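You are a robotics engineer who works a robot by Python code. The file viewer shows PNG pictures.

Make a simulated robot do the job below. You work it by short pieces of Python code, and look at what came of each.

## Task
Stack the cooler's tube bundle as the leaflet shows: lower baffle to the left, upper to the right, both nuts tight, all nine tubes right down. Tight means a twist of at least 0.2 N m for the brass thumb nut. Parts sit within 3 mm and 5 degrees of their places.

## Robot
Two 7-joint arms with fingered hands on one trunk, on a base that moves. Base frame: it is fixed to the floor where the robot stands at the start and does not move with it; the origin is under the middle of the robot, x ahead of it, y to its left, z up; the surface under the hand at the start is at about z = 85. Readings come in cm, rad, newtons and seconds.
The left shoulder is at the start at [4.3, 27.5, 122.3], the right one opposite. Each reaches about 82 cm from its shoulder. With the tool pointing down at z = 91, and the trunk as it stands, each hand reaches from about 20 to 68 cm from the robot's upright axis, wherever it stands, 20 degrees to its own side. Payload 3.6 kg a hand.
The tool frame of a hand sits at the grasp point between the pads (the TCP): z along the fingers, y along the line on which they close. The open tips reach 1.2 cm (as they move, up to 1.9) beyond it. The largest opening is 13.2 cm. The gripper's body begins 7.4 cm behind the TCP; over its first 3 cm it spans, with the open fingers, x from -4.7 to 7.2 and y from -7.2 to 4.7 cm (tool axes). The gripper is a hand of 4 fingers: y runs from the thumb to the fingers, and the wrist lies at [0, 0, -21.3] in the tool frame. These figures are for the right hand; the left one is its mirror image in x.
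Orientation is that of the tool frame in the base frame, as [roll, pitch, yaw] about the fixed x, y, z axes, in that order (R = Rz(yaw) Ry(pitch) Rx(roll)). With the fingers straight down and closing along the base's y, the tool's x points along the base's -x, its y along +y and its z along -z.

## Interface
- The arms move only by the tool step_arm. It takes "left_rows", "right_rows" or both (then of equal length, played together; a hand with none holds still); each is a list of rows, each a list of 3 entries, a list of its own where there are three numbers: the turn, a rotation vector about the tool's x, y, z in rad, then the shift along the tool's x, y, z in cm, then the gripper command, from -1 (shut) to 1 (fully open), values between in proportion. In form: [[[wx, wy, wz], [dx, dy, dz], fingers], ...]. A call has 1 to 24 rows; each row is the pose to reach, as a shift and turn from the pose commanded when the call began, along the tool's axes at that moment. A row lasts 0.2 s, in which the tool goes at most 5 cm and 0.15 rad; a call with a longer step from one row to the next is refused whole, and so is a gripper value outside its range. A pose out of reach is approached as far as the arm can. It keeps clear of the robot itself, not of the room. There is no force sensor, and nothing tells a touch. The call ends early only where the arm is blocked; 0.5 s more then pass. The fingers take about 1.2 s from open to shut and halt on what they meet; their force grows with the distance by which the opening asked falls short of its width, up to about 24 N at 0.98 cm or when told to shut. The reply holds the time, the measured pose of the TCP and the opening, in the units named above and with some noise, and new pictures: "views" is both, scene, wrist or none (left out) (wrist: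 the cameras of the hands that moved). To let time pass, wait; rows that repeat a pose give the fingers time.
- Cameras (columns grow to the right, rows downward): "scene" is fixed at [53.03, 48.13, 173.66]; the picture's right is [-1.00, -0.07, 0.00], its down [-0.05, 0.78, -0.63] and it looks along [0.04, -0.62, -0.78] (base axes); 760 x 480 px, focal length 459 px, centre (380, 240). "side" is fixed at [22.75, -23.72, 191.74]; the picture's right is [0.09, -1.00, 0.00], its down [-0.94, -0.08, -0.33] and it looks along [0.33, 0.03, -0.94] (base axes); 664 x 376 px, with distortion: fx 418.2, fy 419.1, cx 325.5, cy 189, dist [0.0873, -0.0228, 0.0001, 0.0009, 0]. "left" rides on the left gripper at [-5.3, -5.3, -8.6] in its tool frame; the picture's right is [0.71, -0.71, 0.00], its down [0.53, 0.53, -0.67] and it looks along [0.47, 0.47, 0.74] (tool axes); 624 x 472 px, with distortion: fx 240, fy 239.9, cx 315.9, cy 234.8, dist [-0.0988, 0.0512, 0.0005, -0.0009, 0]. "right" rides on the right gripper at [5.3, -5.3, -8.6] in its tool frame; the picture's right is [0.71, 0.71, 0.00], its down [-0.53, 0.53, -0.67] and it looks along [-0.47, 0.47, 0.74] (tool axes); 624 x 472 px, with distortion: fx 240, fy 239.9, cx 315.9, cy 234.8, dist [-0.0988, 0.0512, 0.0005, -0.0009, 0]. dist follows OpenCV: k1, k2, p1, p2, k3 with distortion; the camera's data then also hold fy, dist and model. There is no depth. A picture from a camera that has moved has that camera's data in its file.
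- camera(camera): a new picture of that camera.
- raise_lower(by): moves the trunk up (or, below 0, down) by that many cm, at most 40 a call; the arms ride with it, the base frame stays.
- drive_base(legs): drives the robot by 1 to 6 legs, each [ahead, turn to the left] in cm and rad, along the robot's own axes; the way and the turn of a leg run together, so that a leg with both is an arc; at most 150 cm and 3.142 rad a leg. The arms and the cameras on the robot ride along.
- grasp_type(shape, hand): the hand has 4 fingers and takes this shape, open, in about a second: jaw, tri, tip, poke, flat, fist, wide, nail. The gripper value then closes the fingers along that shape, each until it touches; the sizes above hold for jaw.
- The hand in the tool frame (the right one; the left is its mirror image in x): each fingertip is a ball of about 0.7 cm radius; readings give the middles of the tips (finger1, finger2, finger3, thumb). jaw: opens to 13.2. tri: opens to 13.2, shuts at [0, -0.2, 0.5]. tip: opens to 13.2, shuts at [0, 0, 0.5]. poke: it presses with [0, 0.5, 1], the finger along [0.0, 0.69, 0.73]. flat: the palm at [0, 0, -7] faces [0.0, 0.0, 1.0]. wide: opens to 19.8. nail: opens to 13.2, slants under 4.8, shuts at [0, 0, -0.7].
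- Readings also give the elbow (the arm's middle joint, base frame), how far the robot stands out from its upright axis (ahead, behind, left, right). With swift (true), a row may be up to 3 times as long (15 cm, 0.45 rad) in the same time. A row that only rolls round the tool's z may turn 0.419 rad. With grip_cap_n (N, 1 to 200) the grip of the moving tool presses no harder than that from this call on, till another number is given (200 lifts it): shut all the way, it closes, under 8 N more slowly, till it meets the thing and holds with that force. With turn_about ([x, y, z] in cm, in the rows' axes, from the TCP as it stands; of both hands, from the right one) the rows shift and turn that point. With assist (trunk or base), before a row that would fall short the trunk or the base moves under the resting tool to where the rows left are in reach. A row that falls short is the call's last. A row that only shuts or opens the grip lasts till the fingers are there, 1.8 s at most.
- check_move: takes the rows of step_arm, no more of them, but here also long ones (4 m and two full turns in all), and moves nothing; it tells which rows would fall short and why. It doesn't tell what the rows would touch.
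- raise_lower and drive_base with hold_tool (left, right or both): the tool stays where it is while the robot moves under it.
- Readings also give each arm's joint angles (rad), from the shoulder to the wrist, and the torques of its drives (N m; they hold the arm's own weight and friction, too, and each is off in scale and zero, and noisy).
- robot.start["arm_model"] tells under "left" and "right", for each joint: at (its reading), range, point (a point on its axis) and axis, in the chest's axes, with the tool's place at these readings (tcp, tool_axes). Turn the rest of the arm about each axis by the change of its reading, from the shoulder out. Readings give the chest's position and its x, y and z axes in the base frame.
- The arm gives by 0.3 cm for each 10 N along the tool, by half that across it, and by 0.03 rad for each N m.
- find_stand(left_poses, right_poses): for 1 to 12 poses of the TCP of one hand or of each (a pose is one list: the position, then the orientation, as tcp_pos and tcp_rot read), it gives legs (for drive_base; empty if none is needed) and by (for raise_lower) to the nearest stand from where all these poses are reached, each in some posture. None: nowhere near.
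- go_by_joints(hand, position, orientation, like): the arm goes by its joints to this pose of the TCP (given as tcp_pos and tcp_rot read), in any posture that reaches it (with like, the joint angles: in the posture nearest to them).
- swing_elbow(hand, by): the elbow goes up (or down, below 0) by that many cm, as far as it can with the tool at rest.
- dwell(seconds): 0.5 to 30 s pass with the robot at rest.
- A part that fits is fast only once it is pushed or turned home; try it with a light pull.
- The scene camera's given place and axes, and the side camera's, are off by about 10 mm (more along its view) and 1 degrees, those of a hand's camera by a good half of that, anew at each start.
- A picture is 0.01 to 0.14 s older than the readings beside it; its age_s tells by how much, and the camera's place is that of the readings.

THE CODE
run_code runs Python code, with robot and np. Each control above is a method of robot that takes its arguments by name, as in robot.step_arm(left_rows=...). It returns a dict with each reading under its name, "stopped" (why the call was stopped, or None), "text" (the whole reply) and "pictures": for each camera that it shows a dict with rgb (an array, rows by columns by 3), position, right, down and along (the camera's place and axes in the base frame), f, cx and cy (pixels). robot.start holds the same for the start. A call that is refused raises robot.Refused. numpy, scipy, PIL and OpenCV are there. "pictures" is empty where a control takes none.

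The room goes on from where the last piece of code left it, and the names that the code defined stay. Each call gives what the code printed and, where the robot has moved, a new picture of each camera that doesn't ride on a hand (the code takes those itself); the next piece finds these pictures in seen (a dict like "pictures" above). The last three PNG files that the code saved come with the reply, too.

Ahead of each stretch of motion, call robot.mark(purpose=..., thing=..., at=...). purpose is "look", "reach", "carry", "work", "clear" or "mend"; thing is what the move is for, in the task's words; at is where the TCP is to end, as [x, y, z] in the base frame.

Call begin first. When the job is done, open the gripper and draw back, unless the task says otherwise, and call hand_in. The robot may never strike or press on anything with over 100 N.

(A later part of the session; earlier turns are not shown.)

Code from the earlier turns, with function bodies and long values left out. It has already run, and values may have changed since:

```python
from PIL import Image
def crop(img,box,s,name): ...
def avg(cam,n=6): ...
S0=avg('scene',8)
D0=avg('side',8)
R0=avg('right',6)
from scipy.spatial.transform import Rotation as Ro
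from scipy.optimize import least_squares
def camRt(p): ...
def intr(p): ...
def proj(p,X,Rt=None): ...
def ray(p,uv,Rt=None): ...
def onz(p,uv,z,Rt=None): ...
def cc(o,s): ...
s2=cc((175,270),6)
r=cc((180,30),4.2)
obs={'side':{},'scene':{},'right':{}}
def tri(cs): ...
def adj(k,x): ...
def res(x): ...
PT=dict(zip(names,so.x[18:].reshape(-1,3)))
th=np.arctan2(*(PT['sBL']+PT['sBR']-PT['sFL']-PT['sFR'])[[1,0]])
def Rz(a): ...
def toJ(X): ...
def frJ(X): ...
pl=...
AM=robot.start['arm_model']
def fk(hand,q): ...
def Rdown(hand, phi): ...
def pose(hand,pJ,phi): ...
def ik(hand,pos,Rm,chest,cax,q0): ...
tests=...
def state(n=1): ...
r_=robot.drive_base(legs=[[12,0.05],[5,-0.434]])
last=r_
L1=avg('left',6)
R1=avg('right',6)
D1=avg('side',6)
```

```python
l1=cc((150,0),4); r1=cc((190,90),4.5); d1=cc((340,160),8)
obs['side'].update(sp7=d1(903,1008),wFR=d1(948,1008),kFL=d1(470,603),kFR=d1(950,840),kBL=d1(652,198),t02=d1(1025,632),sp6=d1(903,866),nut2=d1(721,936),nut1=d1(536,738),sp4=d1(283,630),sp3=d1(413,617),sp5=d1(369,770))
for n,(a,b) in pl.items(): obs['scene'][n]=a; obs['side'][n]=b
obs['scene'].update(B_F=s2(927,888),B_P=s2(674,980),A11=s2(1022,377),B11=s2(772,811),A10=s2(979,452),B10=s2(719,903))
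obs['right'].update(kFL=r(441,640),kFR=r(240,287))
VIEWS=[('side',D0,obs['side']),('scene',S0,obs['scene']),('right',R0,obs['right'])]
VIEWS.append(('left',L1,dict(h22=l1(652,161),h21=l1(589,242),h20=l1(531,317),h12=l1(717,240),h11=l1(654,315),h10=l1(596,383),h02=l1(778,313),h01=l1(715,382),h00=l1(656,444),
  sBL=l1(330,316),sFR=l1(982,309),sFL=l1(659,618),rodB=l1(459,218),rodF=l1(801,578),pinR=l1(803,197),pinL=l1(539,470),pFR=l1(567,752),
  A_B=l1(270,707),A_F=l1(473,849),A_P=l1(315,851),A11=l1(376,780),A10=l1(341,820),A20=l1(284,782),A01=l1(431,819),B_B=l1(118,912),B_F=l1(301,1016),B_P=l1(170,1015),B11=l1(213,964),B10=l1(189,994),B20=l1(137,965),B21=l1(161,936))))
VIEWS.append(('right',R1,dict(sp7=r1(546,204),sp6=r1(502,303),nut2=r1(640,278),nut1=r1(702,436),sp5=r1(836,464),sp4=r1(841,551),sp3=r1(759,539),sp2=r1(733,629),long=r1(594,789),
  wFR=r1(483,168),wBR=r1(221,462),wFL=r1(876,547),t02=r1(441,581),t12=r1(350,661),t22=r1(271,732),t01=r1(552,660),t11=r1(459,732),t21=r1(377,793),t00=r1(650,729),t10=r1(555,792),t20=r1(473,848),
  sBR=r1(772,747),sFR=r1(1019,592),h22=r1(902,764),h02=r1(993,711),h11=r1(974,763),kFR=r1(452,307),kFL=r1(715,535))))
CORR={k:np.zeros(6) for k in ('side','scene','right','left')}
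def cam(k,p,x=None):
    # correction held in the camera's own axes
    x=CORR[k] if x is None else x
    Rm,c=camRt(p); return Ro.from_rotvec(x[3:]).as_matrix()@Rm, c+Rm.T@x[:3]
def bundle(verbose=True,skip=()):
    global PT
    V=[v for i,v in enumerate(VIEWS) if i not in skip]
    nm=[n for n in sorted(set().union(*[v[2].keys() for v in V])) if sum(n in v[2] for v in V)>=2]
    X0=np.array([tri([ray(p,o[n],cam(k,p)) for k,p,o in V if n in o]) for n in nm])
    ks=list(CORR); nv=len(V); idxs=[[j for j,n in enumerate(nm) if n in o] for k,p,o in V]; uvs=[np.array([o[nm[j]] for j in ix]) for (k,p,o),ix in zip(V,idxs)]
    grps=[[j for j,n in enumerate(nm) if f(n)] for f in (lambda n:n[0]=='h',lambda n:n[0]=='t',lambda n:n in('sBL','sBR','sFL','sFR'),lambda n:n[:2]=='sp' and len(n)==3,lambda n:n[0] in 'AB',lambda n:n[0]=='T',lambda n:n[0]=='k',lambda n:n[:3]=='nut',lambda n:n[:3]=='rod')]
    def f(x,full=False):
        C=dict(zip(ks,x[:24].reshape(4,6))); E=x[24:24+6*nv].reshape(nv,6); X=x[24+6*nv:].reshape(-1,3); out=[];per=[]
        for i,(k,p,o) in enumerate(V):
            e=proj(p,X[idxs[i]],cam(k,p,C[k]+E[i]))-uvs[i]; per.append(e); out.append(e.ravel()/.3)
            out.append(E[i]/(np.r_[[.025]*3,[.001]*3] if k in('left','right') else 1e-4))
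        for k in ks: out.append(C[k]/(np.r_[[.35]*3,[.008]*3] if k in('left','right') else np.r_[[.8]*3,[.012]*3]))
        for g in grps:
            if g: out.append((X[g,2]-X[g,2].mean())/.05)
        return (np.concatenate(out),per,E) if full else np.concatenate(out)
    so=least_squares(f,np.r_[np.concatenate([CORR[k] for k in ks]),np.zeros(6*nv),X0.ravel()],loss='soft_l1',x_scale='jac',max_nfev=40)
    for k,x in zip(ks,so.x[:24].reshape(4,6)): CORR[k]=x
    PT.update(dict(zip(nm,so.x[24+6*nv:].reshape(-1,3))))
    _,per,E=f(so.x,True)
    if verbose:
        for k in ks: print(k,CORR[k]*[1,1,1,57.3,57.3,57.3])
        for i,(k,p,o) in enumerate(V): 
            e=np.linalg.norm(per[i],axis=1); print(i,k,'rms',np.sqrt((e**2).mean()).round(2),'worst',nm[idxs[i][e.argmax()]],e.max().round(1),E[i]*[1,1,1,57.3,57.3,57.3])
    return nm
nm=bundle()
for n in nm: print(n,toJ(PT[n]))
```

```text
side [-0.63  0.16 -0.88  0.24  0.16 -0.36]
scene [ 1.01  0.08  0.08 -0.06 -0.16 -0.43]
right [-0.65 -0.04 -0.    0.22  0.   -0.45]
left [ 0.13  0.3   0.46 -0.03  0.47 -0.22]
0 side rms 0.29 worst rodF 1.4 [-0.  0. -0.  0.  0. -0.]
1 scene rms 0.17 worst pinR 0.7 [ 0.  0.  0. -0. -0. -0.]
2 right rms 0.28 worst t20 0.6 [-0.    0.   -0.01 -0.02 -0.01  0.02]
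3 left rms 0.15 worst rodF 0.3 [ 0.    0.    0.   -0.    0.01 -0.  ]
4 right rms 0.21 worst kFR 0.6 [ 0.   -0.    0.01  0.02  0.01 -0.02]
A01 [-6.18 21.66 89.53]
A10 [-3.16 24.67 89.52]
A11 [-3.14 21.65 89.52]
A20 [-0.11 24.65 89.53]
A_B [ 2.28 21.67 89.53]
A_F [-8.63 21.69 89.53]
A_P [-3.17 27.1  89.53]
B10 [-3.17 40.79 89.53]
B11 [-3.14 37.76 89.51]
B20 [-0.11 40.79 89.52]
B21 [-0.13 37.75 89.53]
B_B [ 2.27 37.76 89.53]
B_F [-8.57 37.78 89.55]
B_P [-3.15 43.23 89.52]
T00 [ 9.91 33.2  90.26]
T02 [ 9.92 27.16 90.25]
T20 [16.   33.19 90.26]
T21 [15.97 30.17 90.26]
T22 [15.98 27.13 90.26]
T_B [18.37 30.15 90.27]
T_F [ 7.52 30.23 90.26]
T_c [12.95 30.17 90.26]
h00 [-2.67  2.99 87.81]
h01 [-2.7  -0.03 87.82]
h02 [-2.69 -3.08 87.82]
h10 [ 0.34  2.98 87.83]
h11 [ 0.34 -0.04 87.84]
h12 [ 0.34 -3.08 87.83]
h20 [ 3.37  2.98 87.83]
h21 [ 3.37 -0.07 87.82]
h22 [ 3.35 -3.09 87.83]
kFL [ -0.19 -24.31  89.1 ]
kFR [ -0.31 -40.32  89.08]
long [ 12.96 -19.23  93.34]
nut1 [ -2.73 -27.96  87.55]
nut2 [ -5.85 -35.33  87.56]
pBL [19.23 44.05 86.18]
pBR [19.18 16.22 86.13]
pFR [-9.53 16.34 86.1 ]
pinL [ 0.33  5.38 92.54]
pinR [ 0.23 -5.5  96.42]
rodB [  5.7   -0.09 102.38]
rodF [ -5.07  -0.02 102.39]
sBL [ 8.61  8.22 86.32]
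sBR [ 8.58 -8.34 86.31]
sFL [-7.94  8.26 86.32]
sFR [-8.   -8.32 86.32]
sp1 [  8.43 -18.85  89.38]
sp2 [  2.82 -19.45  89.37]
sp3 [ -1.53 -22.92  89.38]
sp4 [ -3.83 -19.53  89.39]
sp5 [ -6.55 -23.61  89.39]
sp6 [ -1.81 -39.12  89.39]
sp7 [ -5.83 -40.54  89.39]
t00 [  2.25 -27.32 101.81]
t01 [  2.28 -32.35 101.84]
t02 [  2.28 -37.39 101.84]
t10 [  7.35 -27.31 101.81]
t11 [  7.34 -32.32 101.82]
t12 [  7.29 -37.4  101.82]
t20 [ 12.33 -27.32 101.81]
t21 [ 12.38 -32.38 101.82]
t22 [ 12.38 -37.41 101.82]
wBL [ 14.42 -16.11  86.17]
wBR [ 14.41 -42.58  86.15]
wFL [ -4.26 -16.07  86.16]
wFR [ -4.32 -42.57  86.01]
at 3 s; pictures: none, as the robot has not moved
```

```python
from scipy.spatial.transform import Slerp
def meas(hand,r=None):
    r=r or last; return np.array(r[hand+'_tcp_pos']),Ro.from_euler('xyz',r[hand+'_tcp_rot']).as_matrix()
CMD={h:list(meas(h)) for h in('left','right')}; GR={'left':1.0,'right':1.0}
def gv(w): return float(np.clip(w/6.6-1,-1,1))
def W_(p=None,R=None,g=None,v=4.0,n=None): return dict(p=p,R=R,g=g,v=v,n=n)
def path(hand,wps,smooth=0.8,wmax=.14,N=None):
    p,Rm=CMD[hand]; g=GR[hand]; T=[0];Ps=[p];Rs=[Rm];Gs=[g]
    for w in wps:
        p2=Ps[-1] if w['p'] is None else np.array(w['p'],float); R2=Rs[-1] if w['R'] is None else w['R']; g2=Gs[-1] if w['g'] is None else w['g']
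        t=max(np.linalg.norm(p2-Ps[-1])/w['v'],Ro.from_matrix(Rs[-1].T@R2).magnitude()/wmax,w['n'] or 0,1e-3)
        T.append(T[-1]+t);Ps.append(p2);Rs.append(R2);Gs.append(g2)
    T=np.array(T);Ps=np.array(Ps); sl=Slerp(T,Ro.from_matrix(Rs)); tot=T[-1]+2*smooth; n=N or int(np.ceil(tot)); out=[]
    for i in range(1,n+1):
        ts=np.clip(tot*i/n-smooth+np.linspace(-smooth,smooth,9),0,T[-1])
        out.append((np.array([np.interp(ts,T,Ps[:,j]).mean() for j in range(3)]),sl(ts).mean().as_matrix(),float(np.interp(ts,T,Gs).mean())))
    return out
def torows(hand,pts):
    p0,R0_=CMD[hand]
    return [[[float(a) for a in Ro.from_matrix(R0_.T@R_).as_rotvec()],[float(a) for a in R0_.T@(p-p0)],float(np.clip(g,-1,1))] for p,R_,g in pts]
def phi_of(hand,Rm):
    v=Rz(th).T@Rm@np.array([1 if hand=='right' else -1,-1,0]); return np.degrees(np.arctan2(v[1],v[0]))
def rep(r,hands):
    for h in hands:
        p,Rm=meas(h,r)
        print(h,'t',r['time'],'J',toJ(p),'phi %.1f'%phi_of(h,Rm),'err',(p-CMD[h][0])@Rz(th),np.degrees(Ro.from_matrix(Rm@CMD[h][1].T).as_rotvec()@Rz(th)),'w',r[h+'_gripper_width'],'q',r[h+'_joint angles'],'elb',toJ(r[h+'_elbow']).round(0))
    if r['stopped']: print('STOPPED',r['stopped'])
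def play(quiet=False,**kw):
    global last
    P_={h:kw.pop(h) for h in('left','right') if h in kw}; n=len(next(iter(P_.values()))); k=int(np.ceil(n/24)); m=int(np.ceil(n/k))
    for a in range(0,n,m):
        r=robot.step_arm(**{h+'_rows':torows(h,P_[h][a:a+m]) for h in P_},**kw); last=r
        for h in P_:
            e=P_[h][a:a+m][-1]; CMD[h]=[e[0],e[1]]; GR[h]=e[2]
        if r['stopped']:
            rep(r,P_); print(r['text'])
            for h in P_: CMD[h]=list(meas(h,r))
            raise RuntimeError('stopped')
    if not quiet: rep(r,P_)
    return r
def go(hand,*wps,smooth=.8,**kw): return play(**{hand:path(hand,wps,smooth)},**kw)
def both(lw,rw,**kw):
    n=max(len(path('left',lw)),len(path('right',rw))); return dict(left=path('left',lw,N=n),right=path('right',rw,N=n))
def check(**P_):
    print(robot.check_move(**{h+'_rows':torows(h,P_[h][:24]) for h in P_})['text'])
pL=toJ(PT['long'])
B=both([W_(frJ([-3,28,108]),Rdown('left',90))],[W_(frJ([0,-32,113]),Rdown('right',-195),gv(8)),W_(frJ([pL[0],pL[1],106]),Rdown('right',90),gv(4.5))])
print(len(B['left'])); check(**B)
B2=both([W_(frJ([-3,28,108]),Rdown('left',90))],[W_(frJ([0,-32,113]),Rdown('right',-50),gv(8)),W_(frJ([pL[0],pL[1],106]),Rdown('right',30),gv(4.5))])
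print(len(B2['left'])); check(**B2)
```

```text
19
right hand would fall short: row 8, 9, 10, 11, 12, 13, 14, 15, 16, 17, 18, 19 (row 8: joint 2, 7 at its end (1 is at the shoulder); short by 0.3 cm and 0.017 rad; another posture of the arm reaches the last pose; with assist the robot looks for a place from which the rows are in reach)
left fingertips at the last pose, as now bent (base frame): [[61.5, 17.5, 107.6], [57.6, 7.9, 107.6], [67.2, 4.0, 107.6], [71.0, 13.6, 107.6]]
right fingertips at the last pose, as now bent (base frame): [[68.2, -36.2, 105.7], [64.4, -45.6, 105.7], [54.9, -41.8, 105.7], [58.7, -32.3, 105.7]]
23
right hand would fall short: row 14, 15, 16, 17, 18, 19, 20, 21, 22, 23 (row 14: joint 1, 2 at its end (1 is at the shoulder); short by 0.7 cm and 0.035 rad; another posture of the arm reaches the last pose; with assist the robot looks for a place from which the rows are in reach)
left fingertips at the last pose, as now bent (base frame): [[61.5, 17.5, 107.6], [57.6, 7.9, 107.6], [67.2, 4.0, 107.6], [71.0, 13.6, 107.6]]
right fingertips at the last pose, as now bent (base frame): [[67.3, -43.3, 105.7], [57.2, -44.8, 105.7], [55.8, -34.7, 105.7], [65.9, -33.2, 105.7]]
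at 3 s; pictures: scene, side
```

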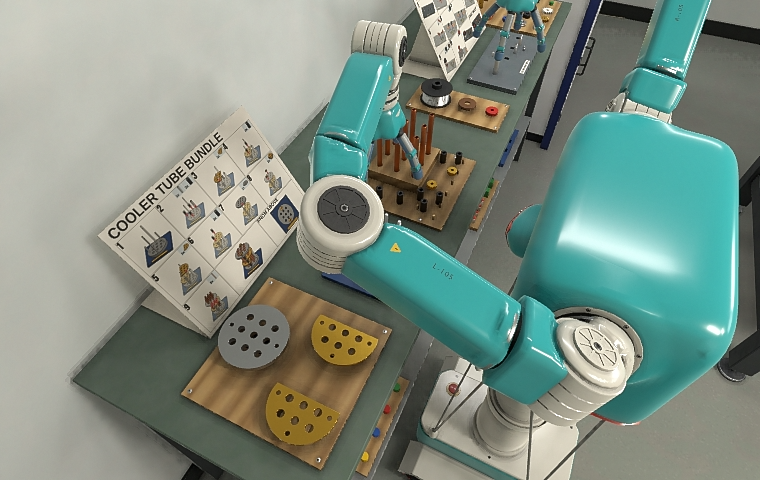

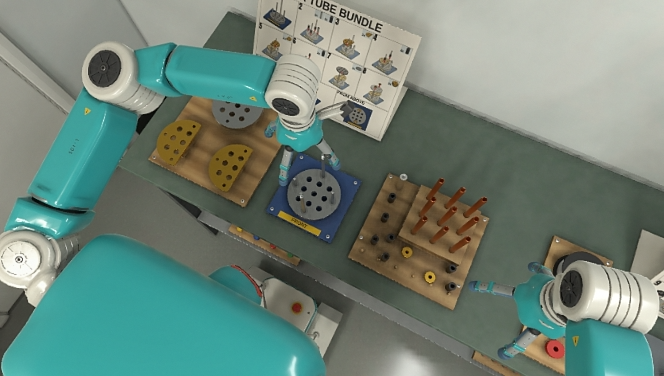

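```python
chest=np.array(last['chest position']); cax=np.array(last['chest axes'])
tgt=frJ([pL[0],pL[1],113]); 
for q0 in ([1.5,.8,-1.0,1.3,-1.5,1.7,0],[1.7,.8,-1.2,1.3,-1.3,1.7,0]):
    q,e,el=ik('right',tgt,Rdown('right',0),chest,cax,np.array(q0)); print(q,e,toJ(el))
qa=np.array(last['right_joint angles'])
for s_ in np.linspace(0,1,9):
    p,Rm,pts=fk('right',qa+(q-qa)*s_); print(toJ(cax.T@p+chest),(cax.T@Rm)[:,2],toJ(cax.T@pts[3]+chest))
qR=q
```

```text
[ 1.6   0.73 -1.08  1.13 -1.54  1.83 -0.04] 9.92824381759921e-06 [ -9.42 -35.95 126.71]
[ 1.7   0.77 -1.28  1.14 -1.39  1.73 -0.05] 7.771350327478619e-06 [-10.01 -36.12 129.28]
[-11.42 -44.01 121.33] [-0. -0. -1.] [-40.02 -48.28 142.8 ]
[ -9.89 -47.69 120.52] [ 0.14  0.09 -0.99] [-40.58 -52.6  137.9 ]
[ -7.35 -49.36 118.05] [ 0.23  0.19 -0.96] [-38.76 -55.55 132.69]
[ -3.67 -48.53 114.92] [ 0.26  0.28 -0.92] [-34.82 -56.8  128.07]
[  0.71 -45.14 112.16] [ 0.24  0.35 -0.91] [-29.34 -56.15 124.78]
[  5.05 -39.69 110.43] [ 0.18  0.37 -0.91] [-23.21 -53.55 123.31]
[  8.7  -32.99 110.  ] [ 0.09  0.33 -0.94] [-17.37 -49.13 123.77]
[ 11.33 -25.94 110.87] [ 0.02  0.2  -0.98] [-12.74 -43.18 125.94]
[ 12.95 -19.23 113.  ] [-0.  0. -1.] [-10.01 -36.12 129.28]
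at 3 s; pictures: none, as the robot has not moved
```

```python
def mark(pu,thing,pJ): robot.mark(purpose=pu,thing=thing,at=[round(float(x),1) for x in frJ(pJ)])
mark('reach','lower baffle',[-3,28,108])
go('left',W_(frJ([-3,28,108]),Rdown('left',90)))
mark('reach','long spacer',[pL[0],pL[1],113])
last=robot.go_by_joints(hand='right',position=[float(x) for x in tgt],orientation=[float(x) for x in Ro.from_matrix(Rdown('right',0)).as_euler('xyz')],like=[float(x) for x in qR])
CMD['right']=[tgt,Rdown('right',0)]; rep(last,['right','left'])
R2=avg('right',4); L2=avg('left',4)
crop(R2['rgb'],(130,0,520,330),3.6,'a.png'); crop(L2['rgb'],(150,0,480,380),3.6,'b.png')
```

```text
left t 7.4 J [ -3.1   27.93 107.97] phi 90.3 err [-0.1  -0.07 -0.03] [-0.02 -0.23  0.3 ] w 13.21 q [1.625, 1.307, -1.363, 2.053, -1.3, 1.51, 1.871] elb [-19.  52. 130.]
right t 12.3 J [ 12.94 -19.25 113.08] phi 0.2 err [-0.01 -0.02  0.08] [0.06 0.11 0.24] w 13.22 q [1.691, 0.764, -1.264, 1.141, -1.398, 1.735, -0.047] elb [-10. -36. 129.]
left t 12.3 J [ -3.08  27.96 107.98] phi 90.0 err [-0.08 -0.04 -0.02] [-0.06 -0.02  0.01] w 13.21 q [1.62, 1.306, -1.365, 2.051, -1.302, 1.506, 1.868] elb [-19.  52. 131.]
at 12 s; pictures: scene, side, a.png, b.png
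```

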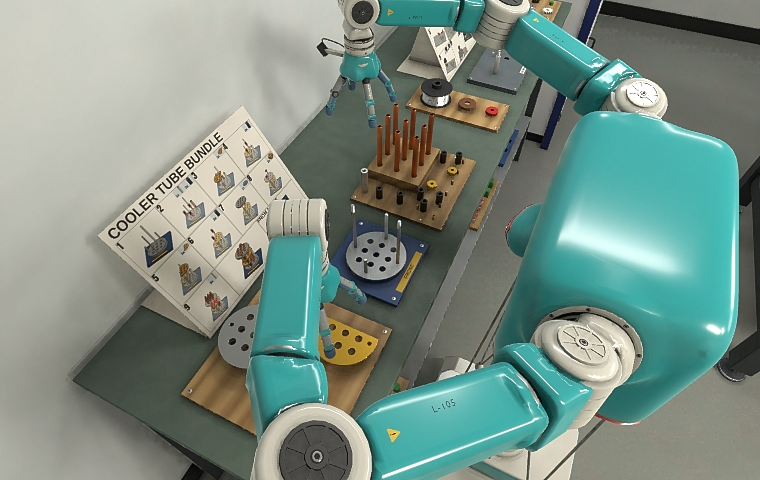

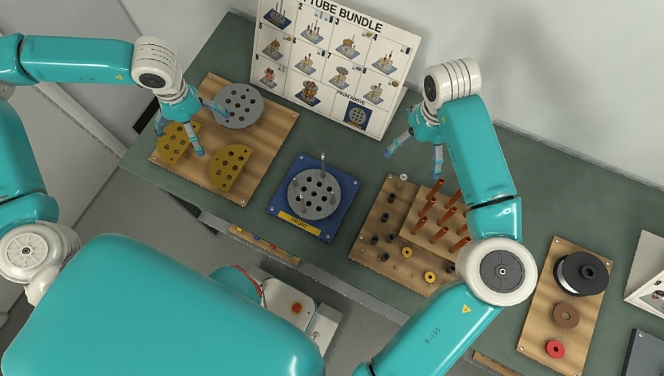

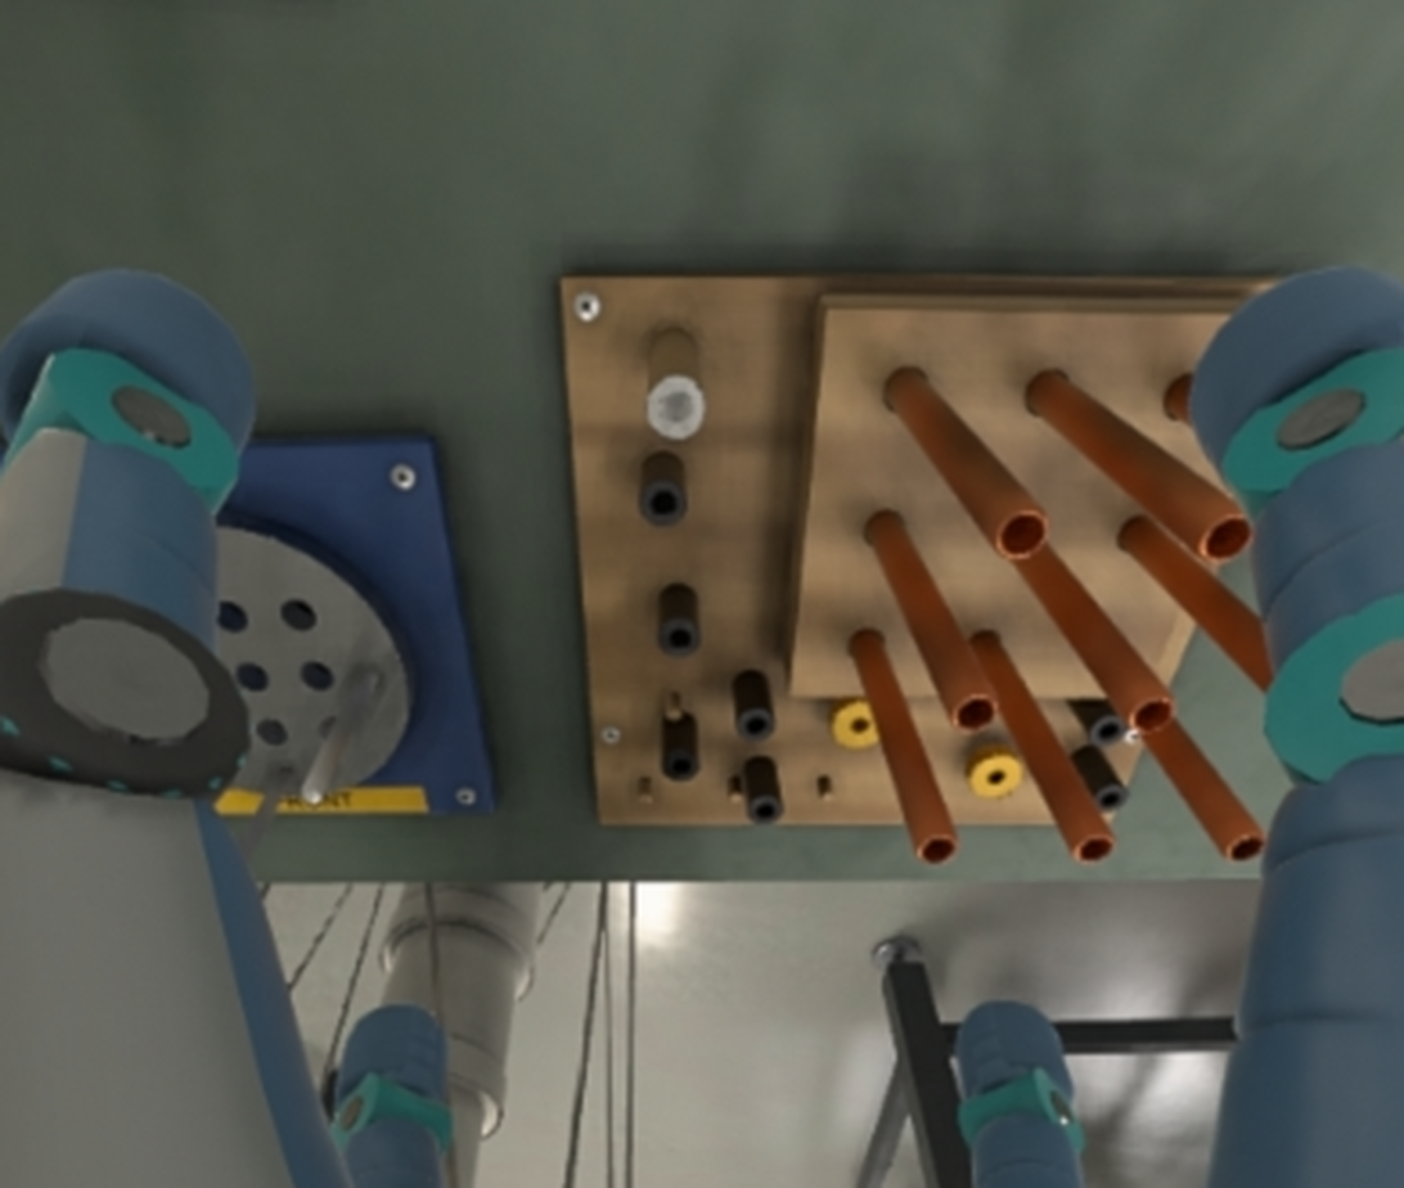

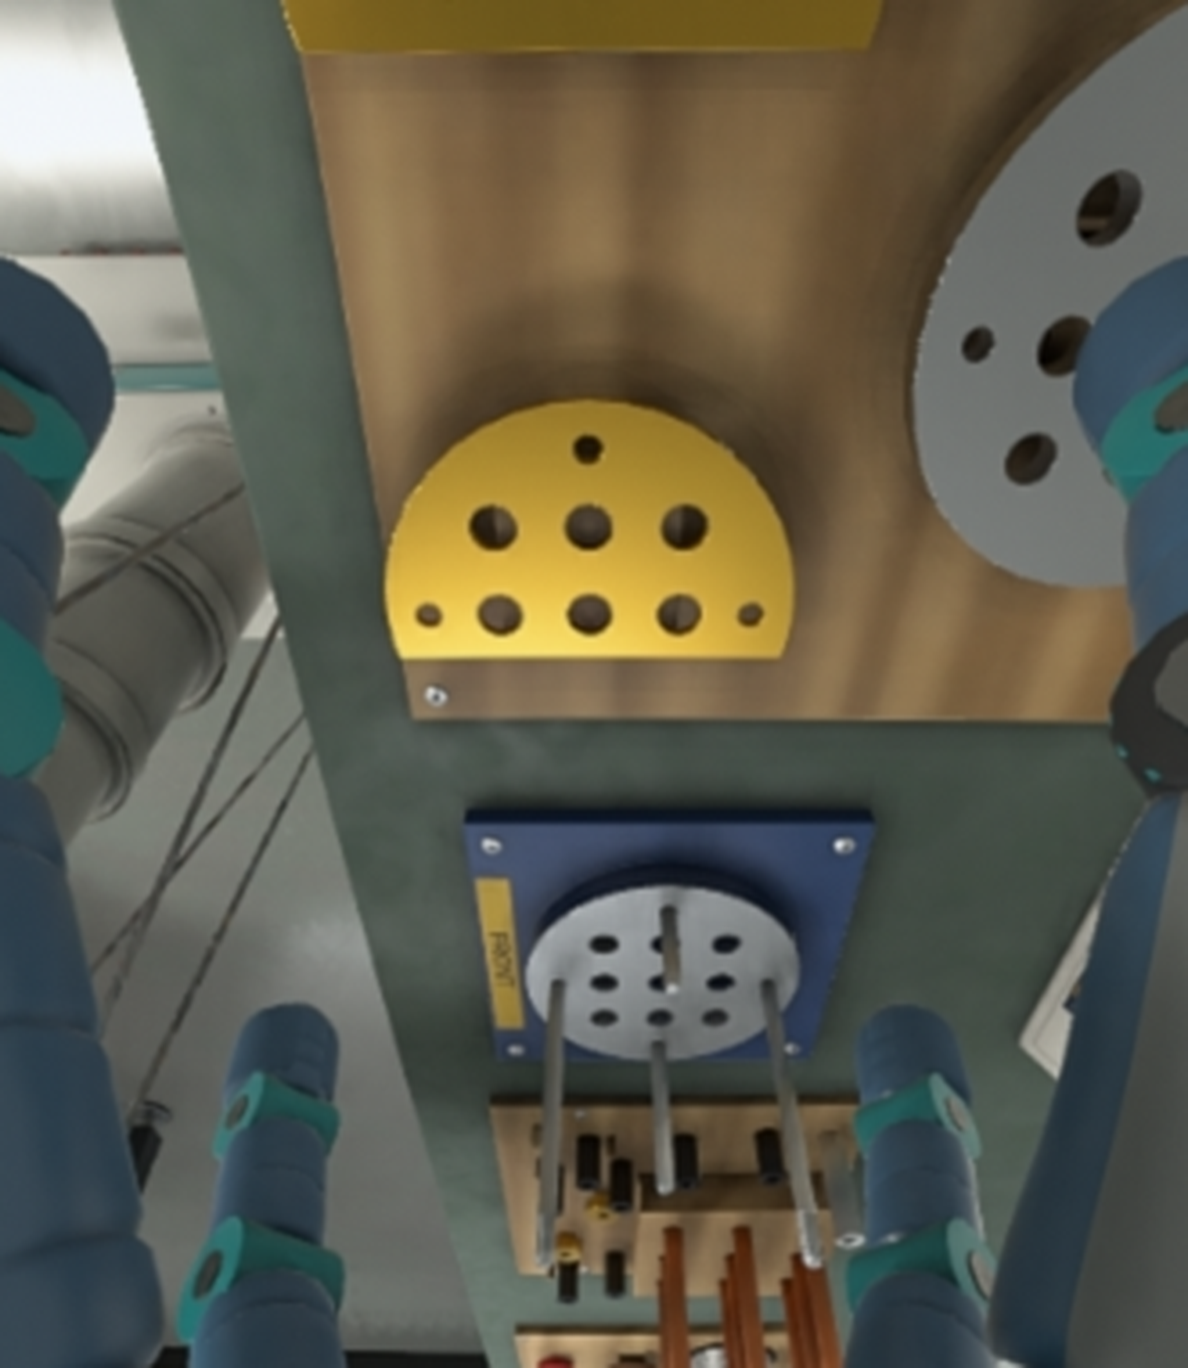

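```python
r2=cc((130,0),3.6); l2=cc((150,0),3.6)
VIEWS.append(('right',R2,dict(wBL=r2(587,306),long=r2(676,407),sp1=r2(663,501),sp2=r2(679,637),sp3=r2(756,723),sp4=r2(681,765),sp5=r2(765,809),sp6=r2(1108,729),sp7=r2(1110,797),nut1=r2(859,725),nut2=r2(996,776),
 wFL=r2(611,735),t20=r2(1022,533),t21=r2(1225,537),t10=r2(974,711),t11=r2(1152,713),t00=r2(937,848),t01=r2(1093,847),t02=r2(1244,846),sBR=r2(402,477),sFR=r2(466,796),h22=r2(298,615),h12=r2(317,676),h11=r2(251,676),h01=r2(271,732),pinR=r2(314,798),kFL=r2(793,695))))
VIEWS.append(('left',L2,dict(A_P=l2(587,449),A10=l2(588,527),A20=l2(684,526),A11=l2(589,614),A01=l2(500,614),A_F=l2(428,615),A_B=l2(750,614),pFR=l2(435,695),T_F=l2(977,344),T02=l2(1030,458),T00=l2(1109,207),
 sFL=l2(491,846),sBL=l2(844,846),sFR=l2(516,1050),h00=l2(603,944),h20=l2(726,944),h01=l2(604,982),h21=l2(720,982),h02=l2(604,1018),h12=l2(659,1018),h22=l2(715,1018),pinL=l2(671,990),pinR=l2(666,1190),rodB=l2(814,1263),long=l2(850,1240))))
nm=bundle()
for n in nm:
    if n[0] not in 'TBp' or n[:3]=='pin': print(n,toJ(PT[n]))
```

```text
side [-0.51  0.18 -0.5   0.24  0.3  -0.23]
scene [ 1.46 -0.41  0.5   0.13  0.   -0.29]
right [-0.55  0.12  0.14  0.33 -0.14 -0.41]
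left [ 0.2   0.37  0.44  0.23  0.28 -0.09]
0 side rms 0.29 worst rodF 1.4 [-0.  0. -0.  0.  0. -0.]
1 scene rms 0.18 worst pinR 0.5 [ 0. -0.  0.  0.  0. -0.]
2 right rms 0.33 worst t20 0.6 [-0.03  0.   -0.01 -0.01  0.02  0.07]
3 left rms 0.21 worst sFR 0.4 [-0.    0.01  0.   -0.01  0.03 -0.01]
4 right rms 0.22 worst kFR 0.6 [ 0.01 -0.    0.01  0.   -0.04 -0.01]
5 right rms 0.19 worst pinR 0.6 [ 0.    0.    0.    0.02  0.01 -0.04]
6 left rms 0.2 worst pinR 0.5 [ 0.   -0.    0.    0.01 -0.02  0.01]
A01 [-6.4  21.52 89.99]
A10 [-3.42 24.5  89.98]
A11 [-3.41 21.51 89.98]
A20 [-0.4  24.52 89.98]
A_B [ 1.98 21.54 89.99]
A_F [-8.83 21.52 90.  ]
A_P [-3.43 26.9  90.  ]
h00 [-2.88  3.   88.21]
h01 [-2.88  0.01 88.22]
h02 [-2.86 -3.02 88.21]
h10 [ 0.13  3.   88.23]
h11 [ 0.15  0.01 88.23]
h12 [ 0.13 -3.02 88.22]
h20 [ 3.12  3.01 88.23]
h21 [ 3.14 -0.01 88.21]
h22 [ 3.13 -3.01 88.22]
kFL [ -0.32 -24.14  89.44]
kFR [ -0.41 -40.    89.42]
long [ 12.7  -19.01  93.67]
nut1 [ -2.86 -27.73  87.93]
nut2 [ -5.92 -35.07  87.94]
pinL [ 0.09  5.35 92.94]
pinR [ 0.07 -5.45 96.8 ]
rodB [  5.51  -0.06 102.62]
rodF [ -5.21  -0.02 102.65]
sBL [ 8.31  8.22 86.76]
sBR [ 8.33 -8.19 86.73]
sFL [-8.12  8.2  86.76]
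sFR [-8.11 -8.23 86.72]
sp1 [  8.29 -18.6   89.66]
sp2 [  2.67 -19.22  89.68]
sp3 [ -1.63 -22.68  89.67]
sp4 [ -3.93 -19.34  89.69]
sp5 [ -6.62 -23.4   89.67]
sp6 [ -1.87 -38.81  89.67]
sp7 [ -5.86 -40.24  89.68]
t00 [  2.14 -27.07 102.  ]
t01 [  2.18 -32.08 102.03]
t02 [  2.2  -37.1  102.02]
t10 [  7.21 -27.05 102.01]
t11 [  7.21 -32.07 102.03]
t12 [  7.18 -37.09 102.  ]
t20 [ 12.2  -27.07 101.99]
t21 [ 12.22 -32.07 102.  ]
t22 [ 12.24 -37.09 102.  ]
wBL [ 14.23 -15.9   86.45]
wBR [ 14.25 -42.19  86.44]
wFL [ -4.4  -15.94  86.58]
wFR [ -4.36 -42.24  86.31]
at 12 s; pictures: none, as the robot has not moved
```

```python
def snap(hand,n=3):
    ims=[robot.camera(camera=hand)['pictures'][hand] for i in range(n)]
    p=dict(ims[-1]); p['rgb']=np.clip(np.mean([i['rgb'].astype(float) for i in ims],0)+.5,0,255).astype(np.uint8)
    for k in('position','right','down','along'): p[k]=np.mean([i[k] for i in ims],0)
    return p
def tool_of(hand,p):
    # TCP pose from the camera's nominal pose
    if hand=='right': c=MNT['right']
    else: c=MNT['left']
    Rm,pos=camRt(p); Rt=Rm.T@c[0]; return pos-Rt@c[1],Rt
MNT={}
for h in('left','right'):
    p=robot.start['pictures'][h]; tp,Rt=meas(h,robot.start); Rm,pos=camRt(p); MNT[h]=(Rm@Rt,Rt.T@(pos-tp)); print(MNT[h])
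pL=toJ(PT['long'])
mark('reach','long spacer',[pL[0],pL[1],96])
go('right',W_(frJ([pL[0],pL[1],106]),None,gv(4.0),v=2.0),W_(frJ([pL[0],pL[1],96]),v=2.5))
print(last['right_fingertips'])
R3=snap('right'); 
crop(R3['rgb'],(130,0,520,400),3.3,'a.png')
```

```text
(array([[ 0.71, -0.71, -0.  ],
       [ 0.53,  0.52, -0.67],
       [ 0.47,  0.47,  0.74]]), array([-5.25, -5.37, -8.7 ]))
(array([[ 0.71,  0.71, -0.  ],
       [-0.53,  0.53, -0.67],
       [-0.47,  0.47,  0.74]]), array([ 5.58, -5.2 , -8.7 ]))
right t 14.7 J [ 12.58 -19.03  96.06] phi 0.2 err [-0.12 -0.01  0.06] [0.06 0.11 0.24] w 4.1 q [1.426, 0.723, -1.351, 1.25, -1.55, 1.454, 0.01] elb [ -9. -38. 121.]
[[2.46, 0.01, 0.39], [0.03, 2.56, 0.42], [-2.45, -0.05, 0.37], [0.05, -2.69, 0.53]]
at 15 s; pictures: scene, side, a.png
```

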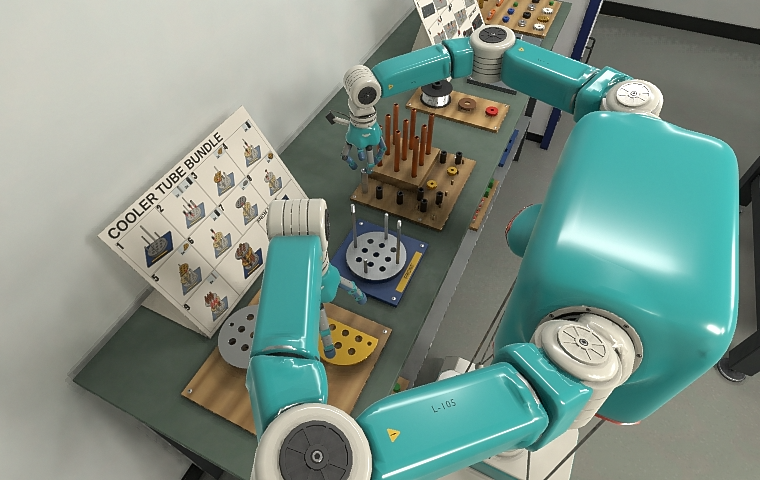

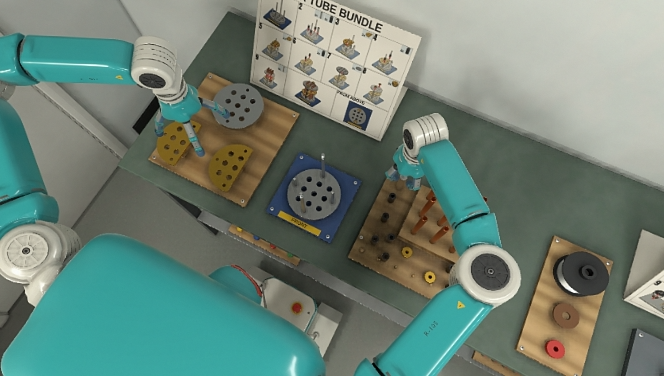

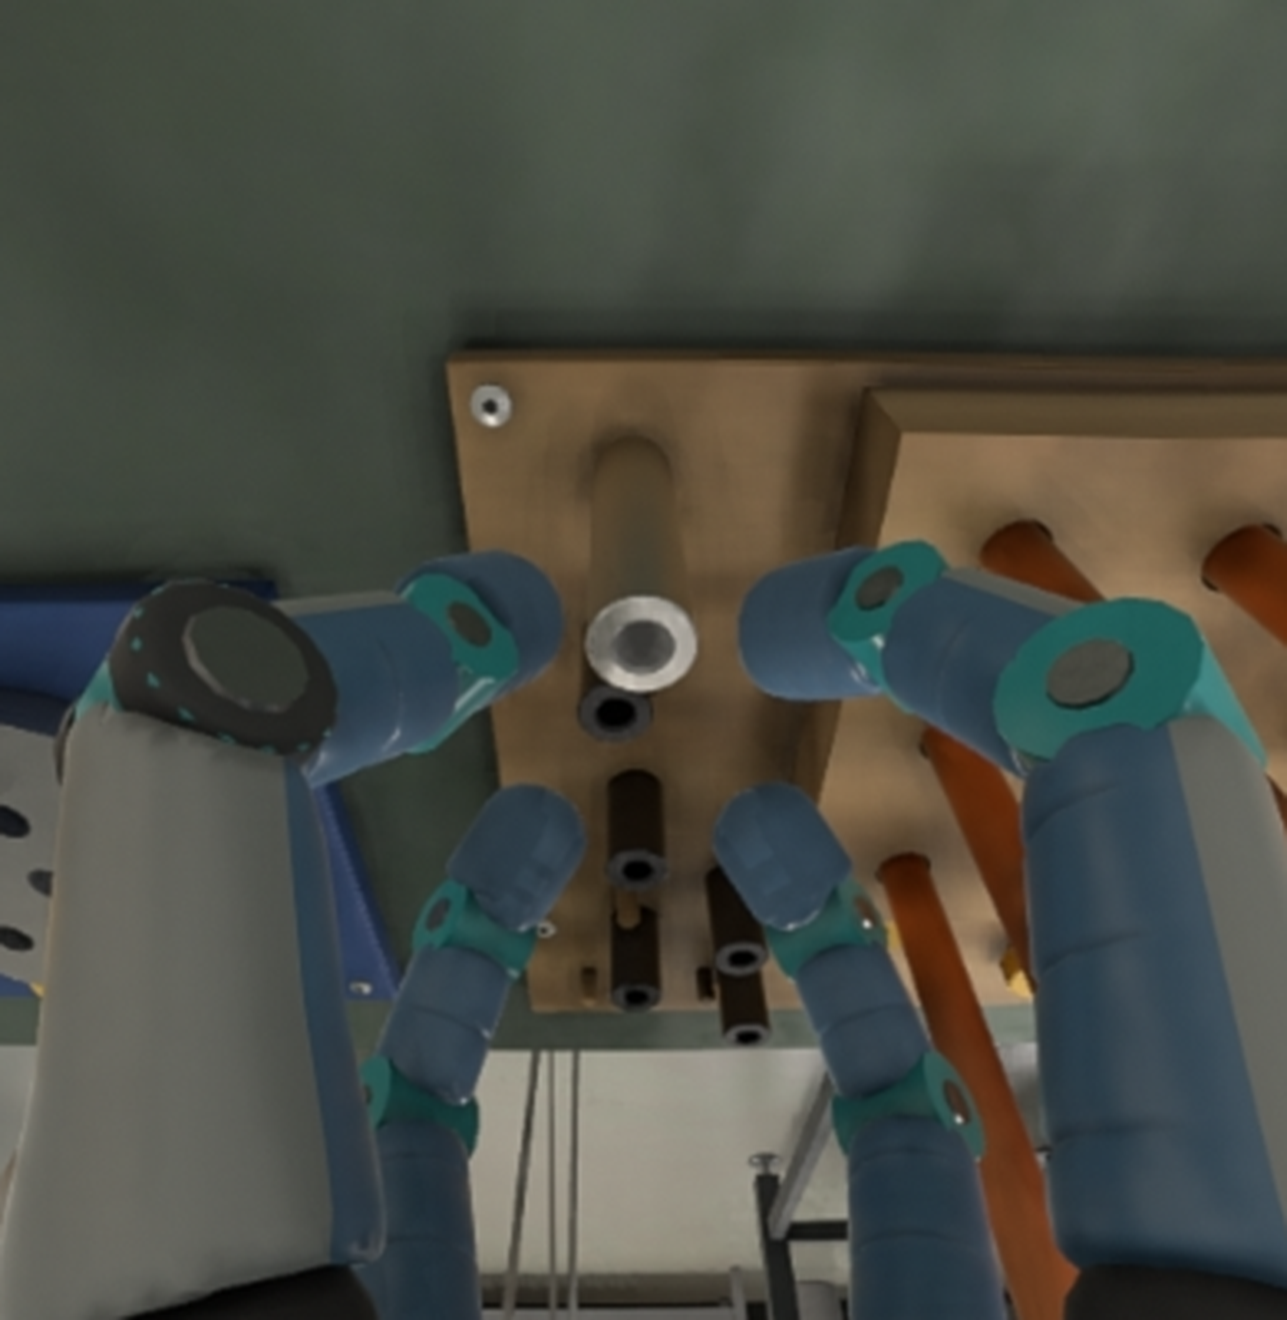

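```python
ims=[robot.camera(camera='right')['pictures']['right'] for i in range(3)]
for i in ims: print(np.round(i['position'],3).tolist(),np.round(i['along'],4).tolist())
a_=np.radians(42.0); sa,ca=np.sin(a_),np.cos(a_); q_=np.sqrt(.5)
print(MNT['right'][0].round(4).tolist(),MNT['left'][0].round(4).tolist())
MNT['right']=(np.array([[q_,q_,0],[-q_*ca,q_*ca,-sa],[-q_*sa,q_*sa,ca]]),np.array([5.3,-5.3,-8.6]))
MNT['left']=(np.array([[q_,-q_,0],[q_*ca,q_*ca,-sa],[q_*sa,q_*sa,ca]]),np.array([-5.3,-5.3,-8.6]))
for h,p in (('right',R3),('right',R2),('left',L2),('right',R1),('left',L1)):
    tp,Rt=tool_of(h,p); print(h,tp,toJ(tp),Rt[:,2].round(4).tolist(),phi_of(h,Rt))
from PIL import ImageDraw
def overlay(k,p,curves,box,sc,name,pts=()):
    im=Image.fromarray(p['rgb']).crop(box); im=im.resize((int(im.width*sc),int(im.height*sc)),Image.LANCZOS); dr=ImageDraw.Draw(im)
    f=lambda X:(proj(p,X,cam(k,p))+.5-box[:2])*sc
    for C,col in curves: dr.line([tuple(x) for x in f(np.array(C))],fill=col,width=1)
    for X,col in pts:
        x,y=f(X)[0]; dr.line([(x-6,y),(x+6,y)],fill=col); dr.line([(x,y-6),(x,y+6)],fill=col)
    im.save(name)
def circ(c,r,ax=(0,0,1)):
    ax=np.array(ax,float); ax/=np.linalg.norm(ax); a=np.cross(ax,[1,0.1,0.02]); a/=np.linalg.norm(a); b=np.cross(ax,a); t=np.linspace(0,2*np.pi,49)[:,None]
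    return np.array(c)+r*(np.cos(t)*a+np.sin(t)*b)
def tipcirc(hand,p,tips,r=.7):
    tp,Rt=tool_of(hand,p); c=cam(hand,p)[1]
    return [(circ(tp+Rt@np.array(t),r,tp+Rt@np.array(t)-c),'yellow') for t in tips]
overlay('right',R3,tipcirc('right',R3,last['right_fingertips'])+[(circ(PT['long'],.8),'red'),(circ(PT['sp1'],.8),'red'),(circ(PT['sp2'],.8),'red')],(240,110,410,310),7,'a.png')
tips0=robot.start['right_fingertips']
overlay('right',R2,tipcirc('right',R2,tips0),(100,40,560,340),3,'b.png')
overlay('left',L2,tipcirc('left',L2,robot.start['left_fingertips']),(70,40,560,340),3,'c.png')
```

```text
[68.16, -41.46, 104.56] [-0.6209, 0.25, -0.743]
[68.16, -41.46, 104.56] [-0.6209, 0.25, -0.743]
[68.16, -41.46, 104.56] [-0.6209, 0.25, -0.743]
[[0.7061, 0.7081, -0.0001], [-0.5268, 0.5252, -0.6683], [-0.4731, 0.472, 0.7439]] [[0.7064, -0.7078, -0.0002], [0.5256, 0.5247, -0.6697], [0.4742, 0.473, 0.7426]]
right [ 61.2  -38.66  95.96] [ 12.51 -19.02  95.96] [0.0002, 0.0012, -1.0] 0.13318566738348994
right [ 61.38 -38.98 112.98] [ 12.79 -19.25 112.98] [-0.0016, 0.0016, -1.0] 0.23171641890456926
left [ 64.28  10.84 107.96] [ -3.18  28.03 107.96] [0.0012, 0.0029, -1.0] 90.1192443436452
right [ 29.55 -53.   121.31] [-11.48 -44.17 121.31] [-0.0026, -0.0013, -1.0] -135.36160416029367
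left [ 56.04 -15.17 117.74] [ -1.07   0.83 117.74] [-0.0023, 0.0009, -1.0] -45.198490506883864
at 15 s; pictures: a.png, b.png, c.png
```

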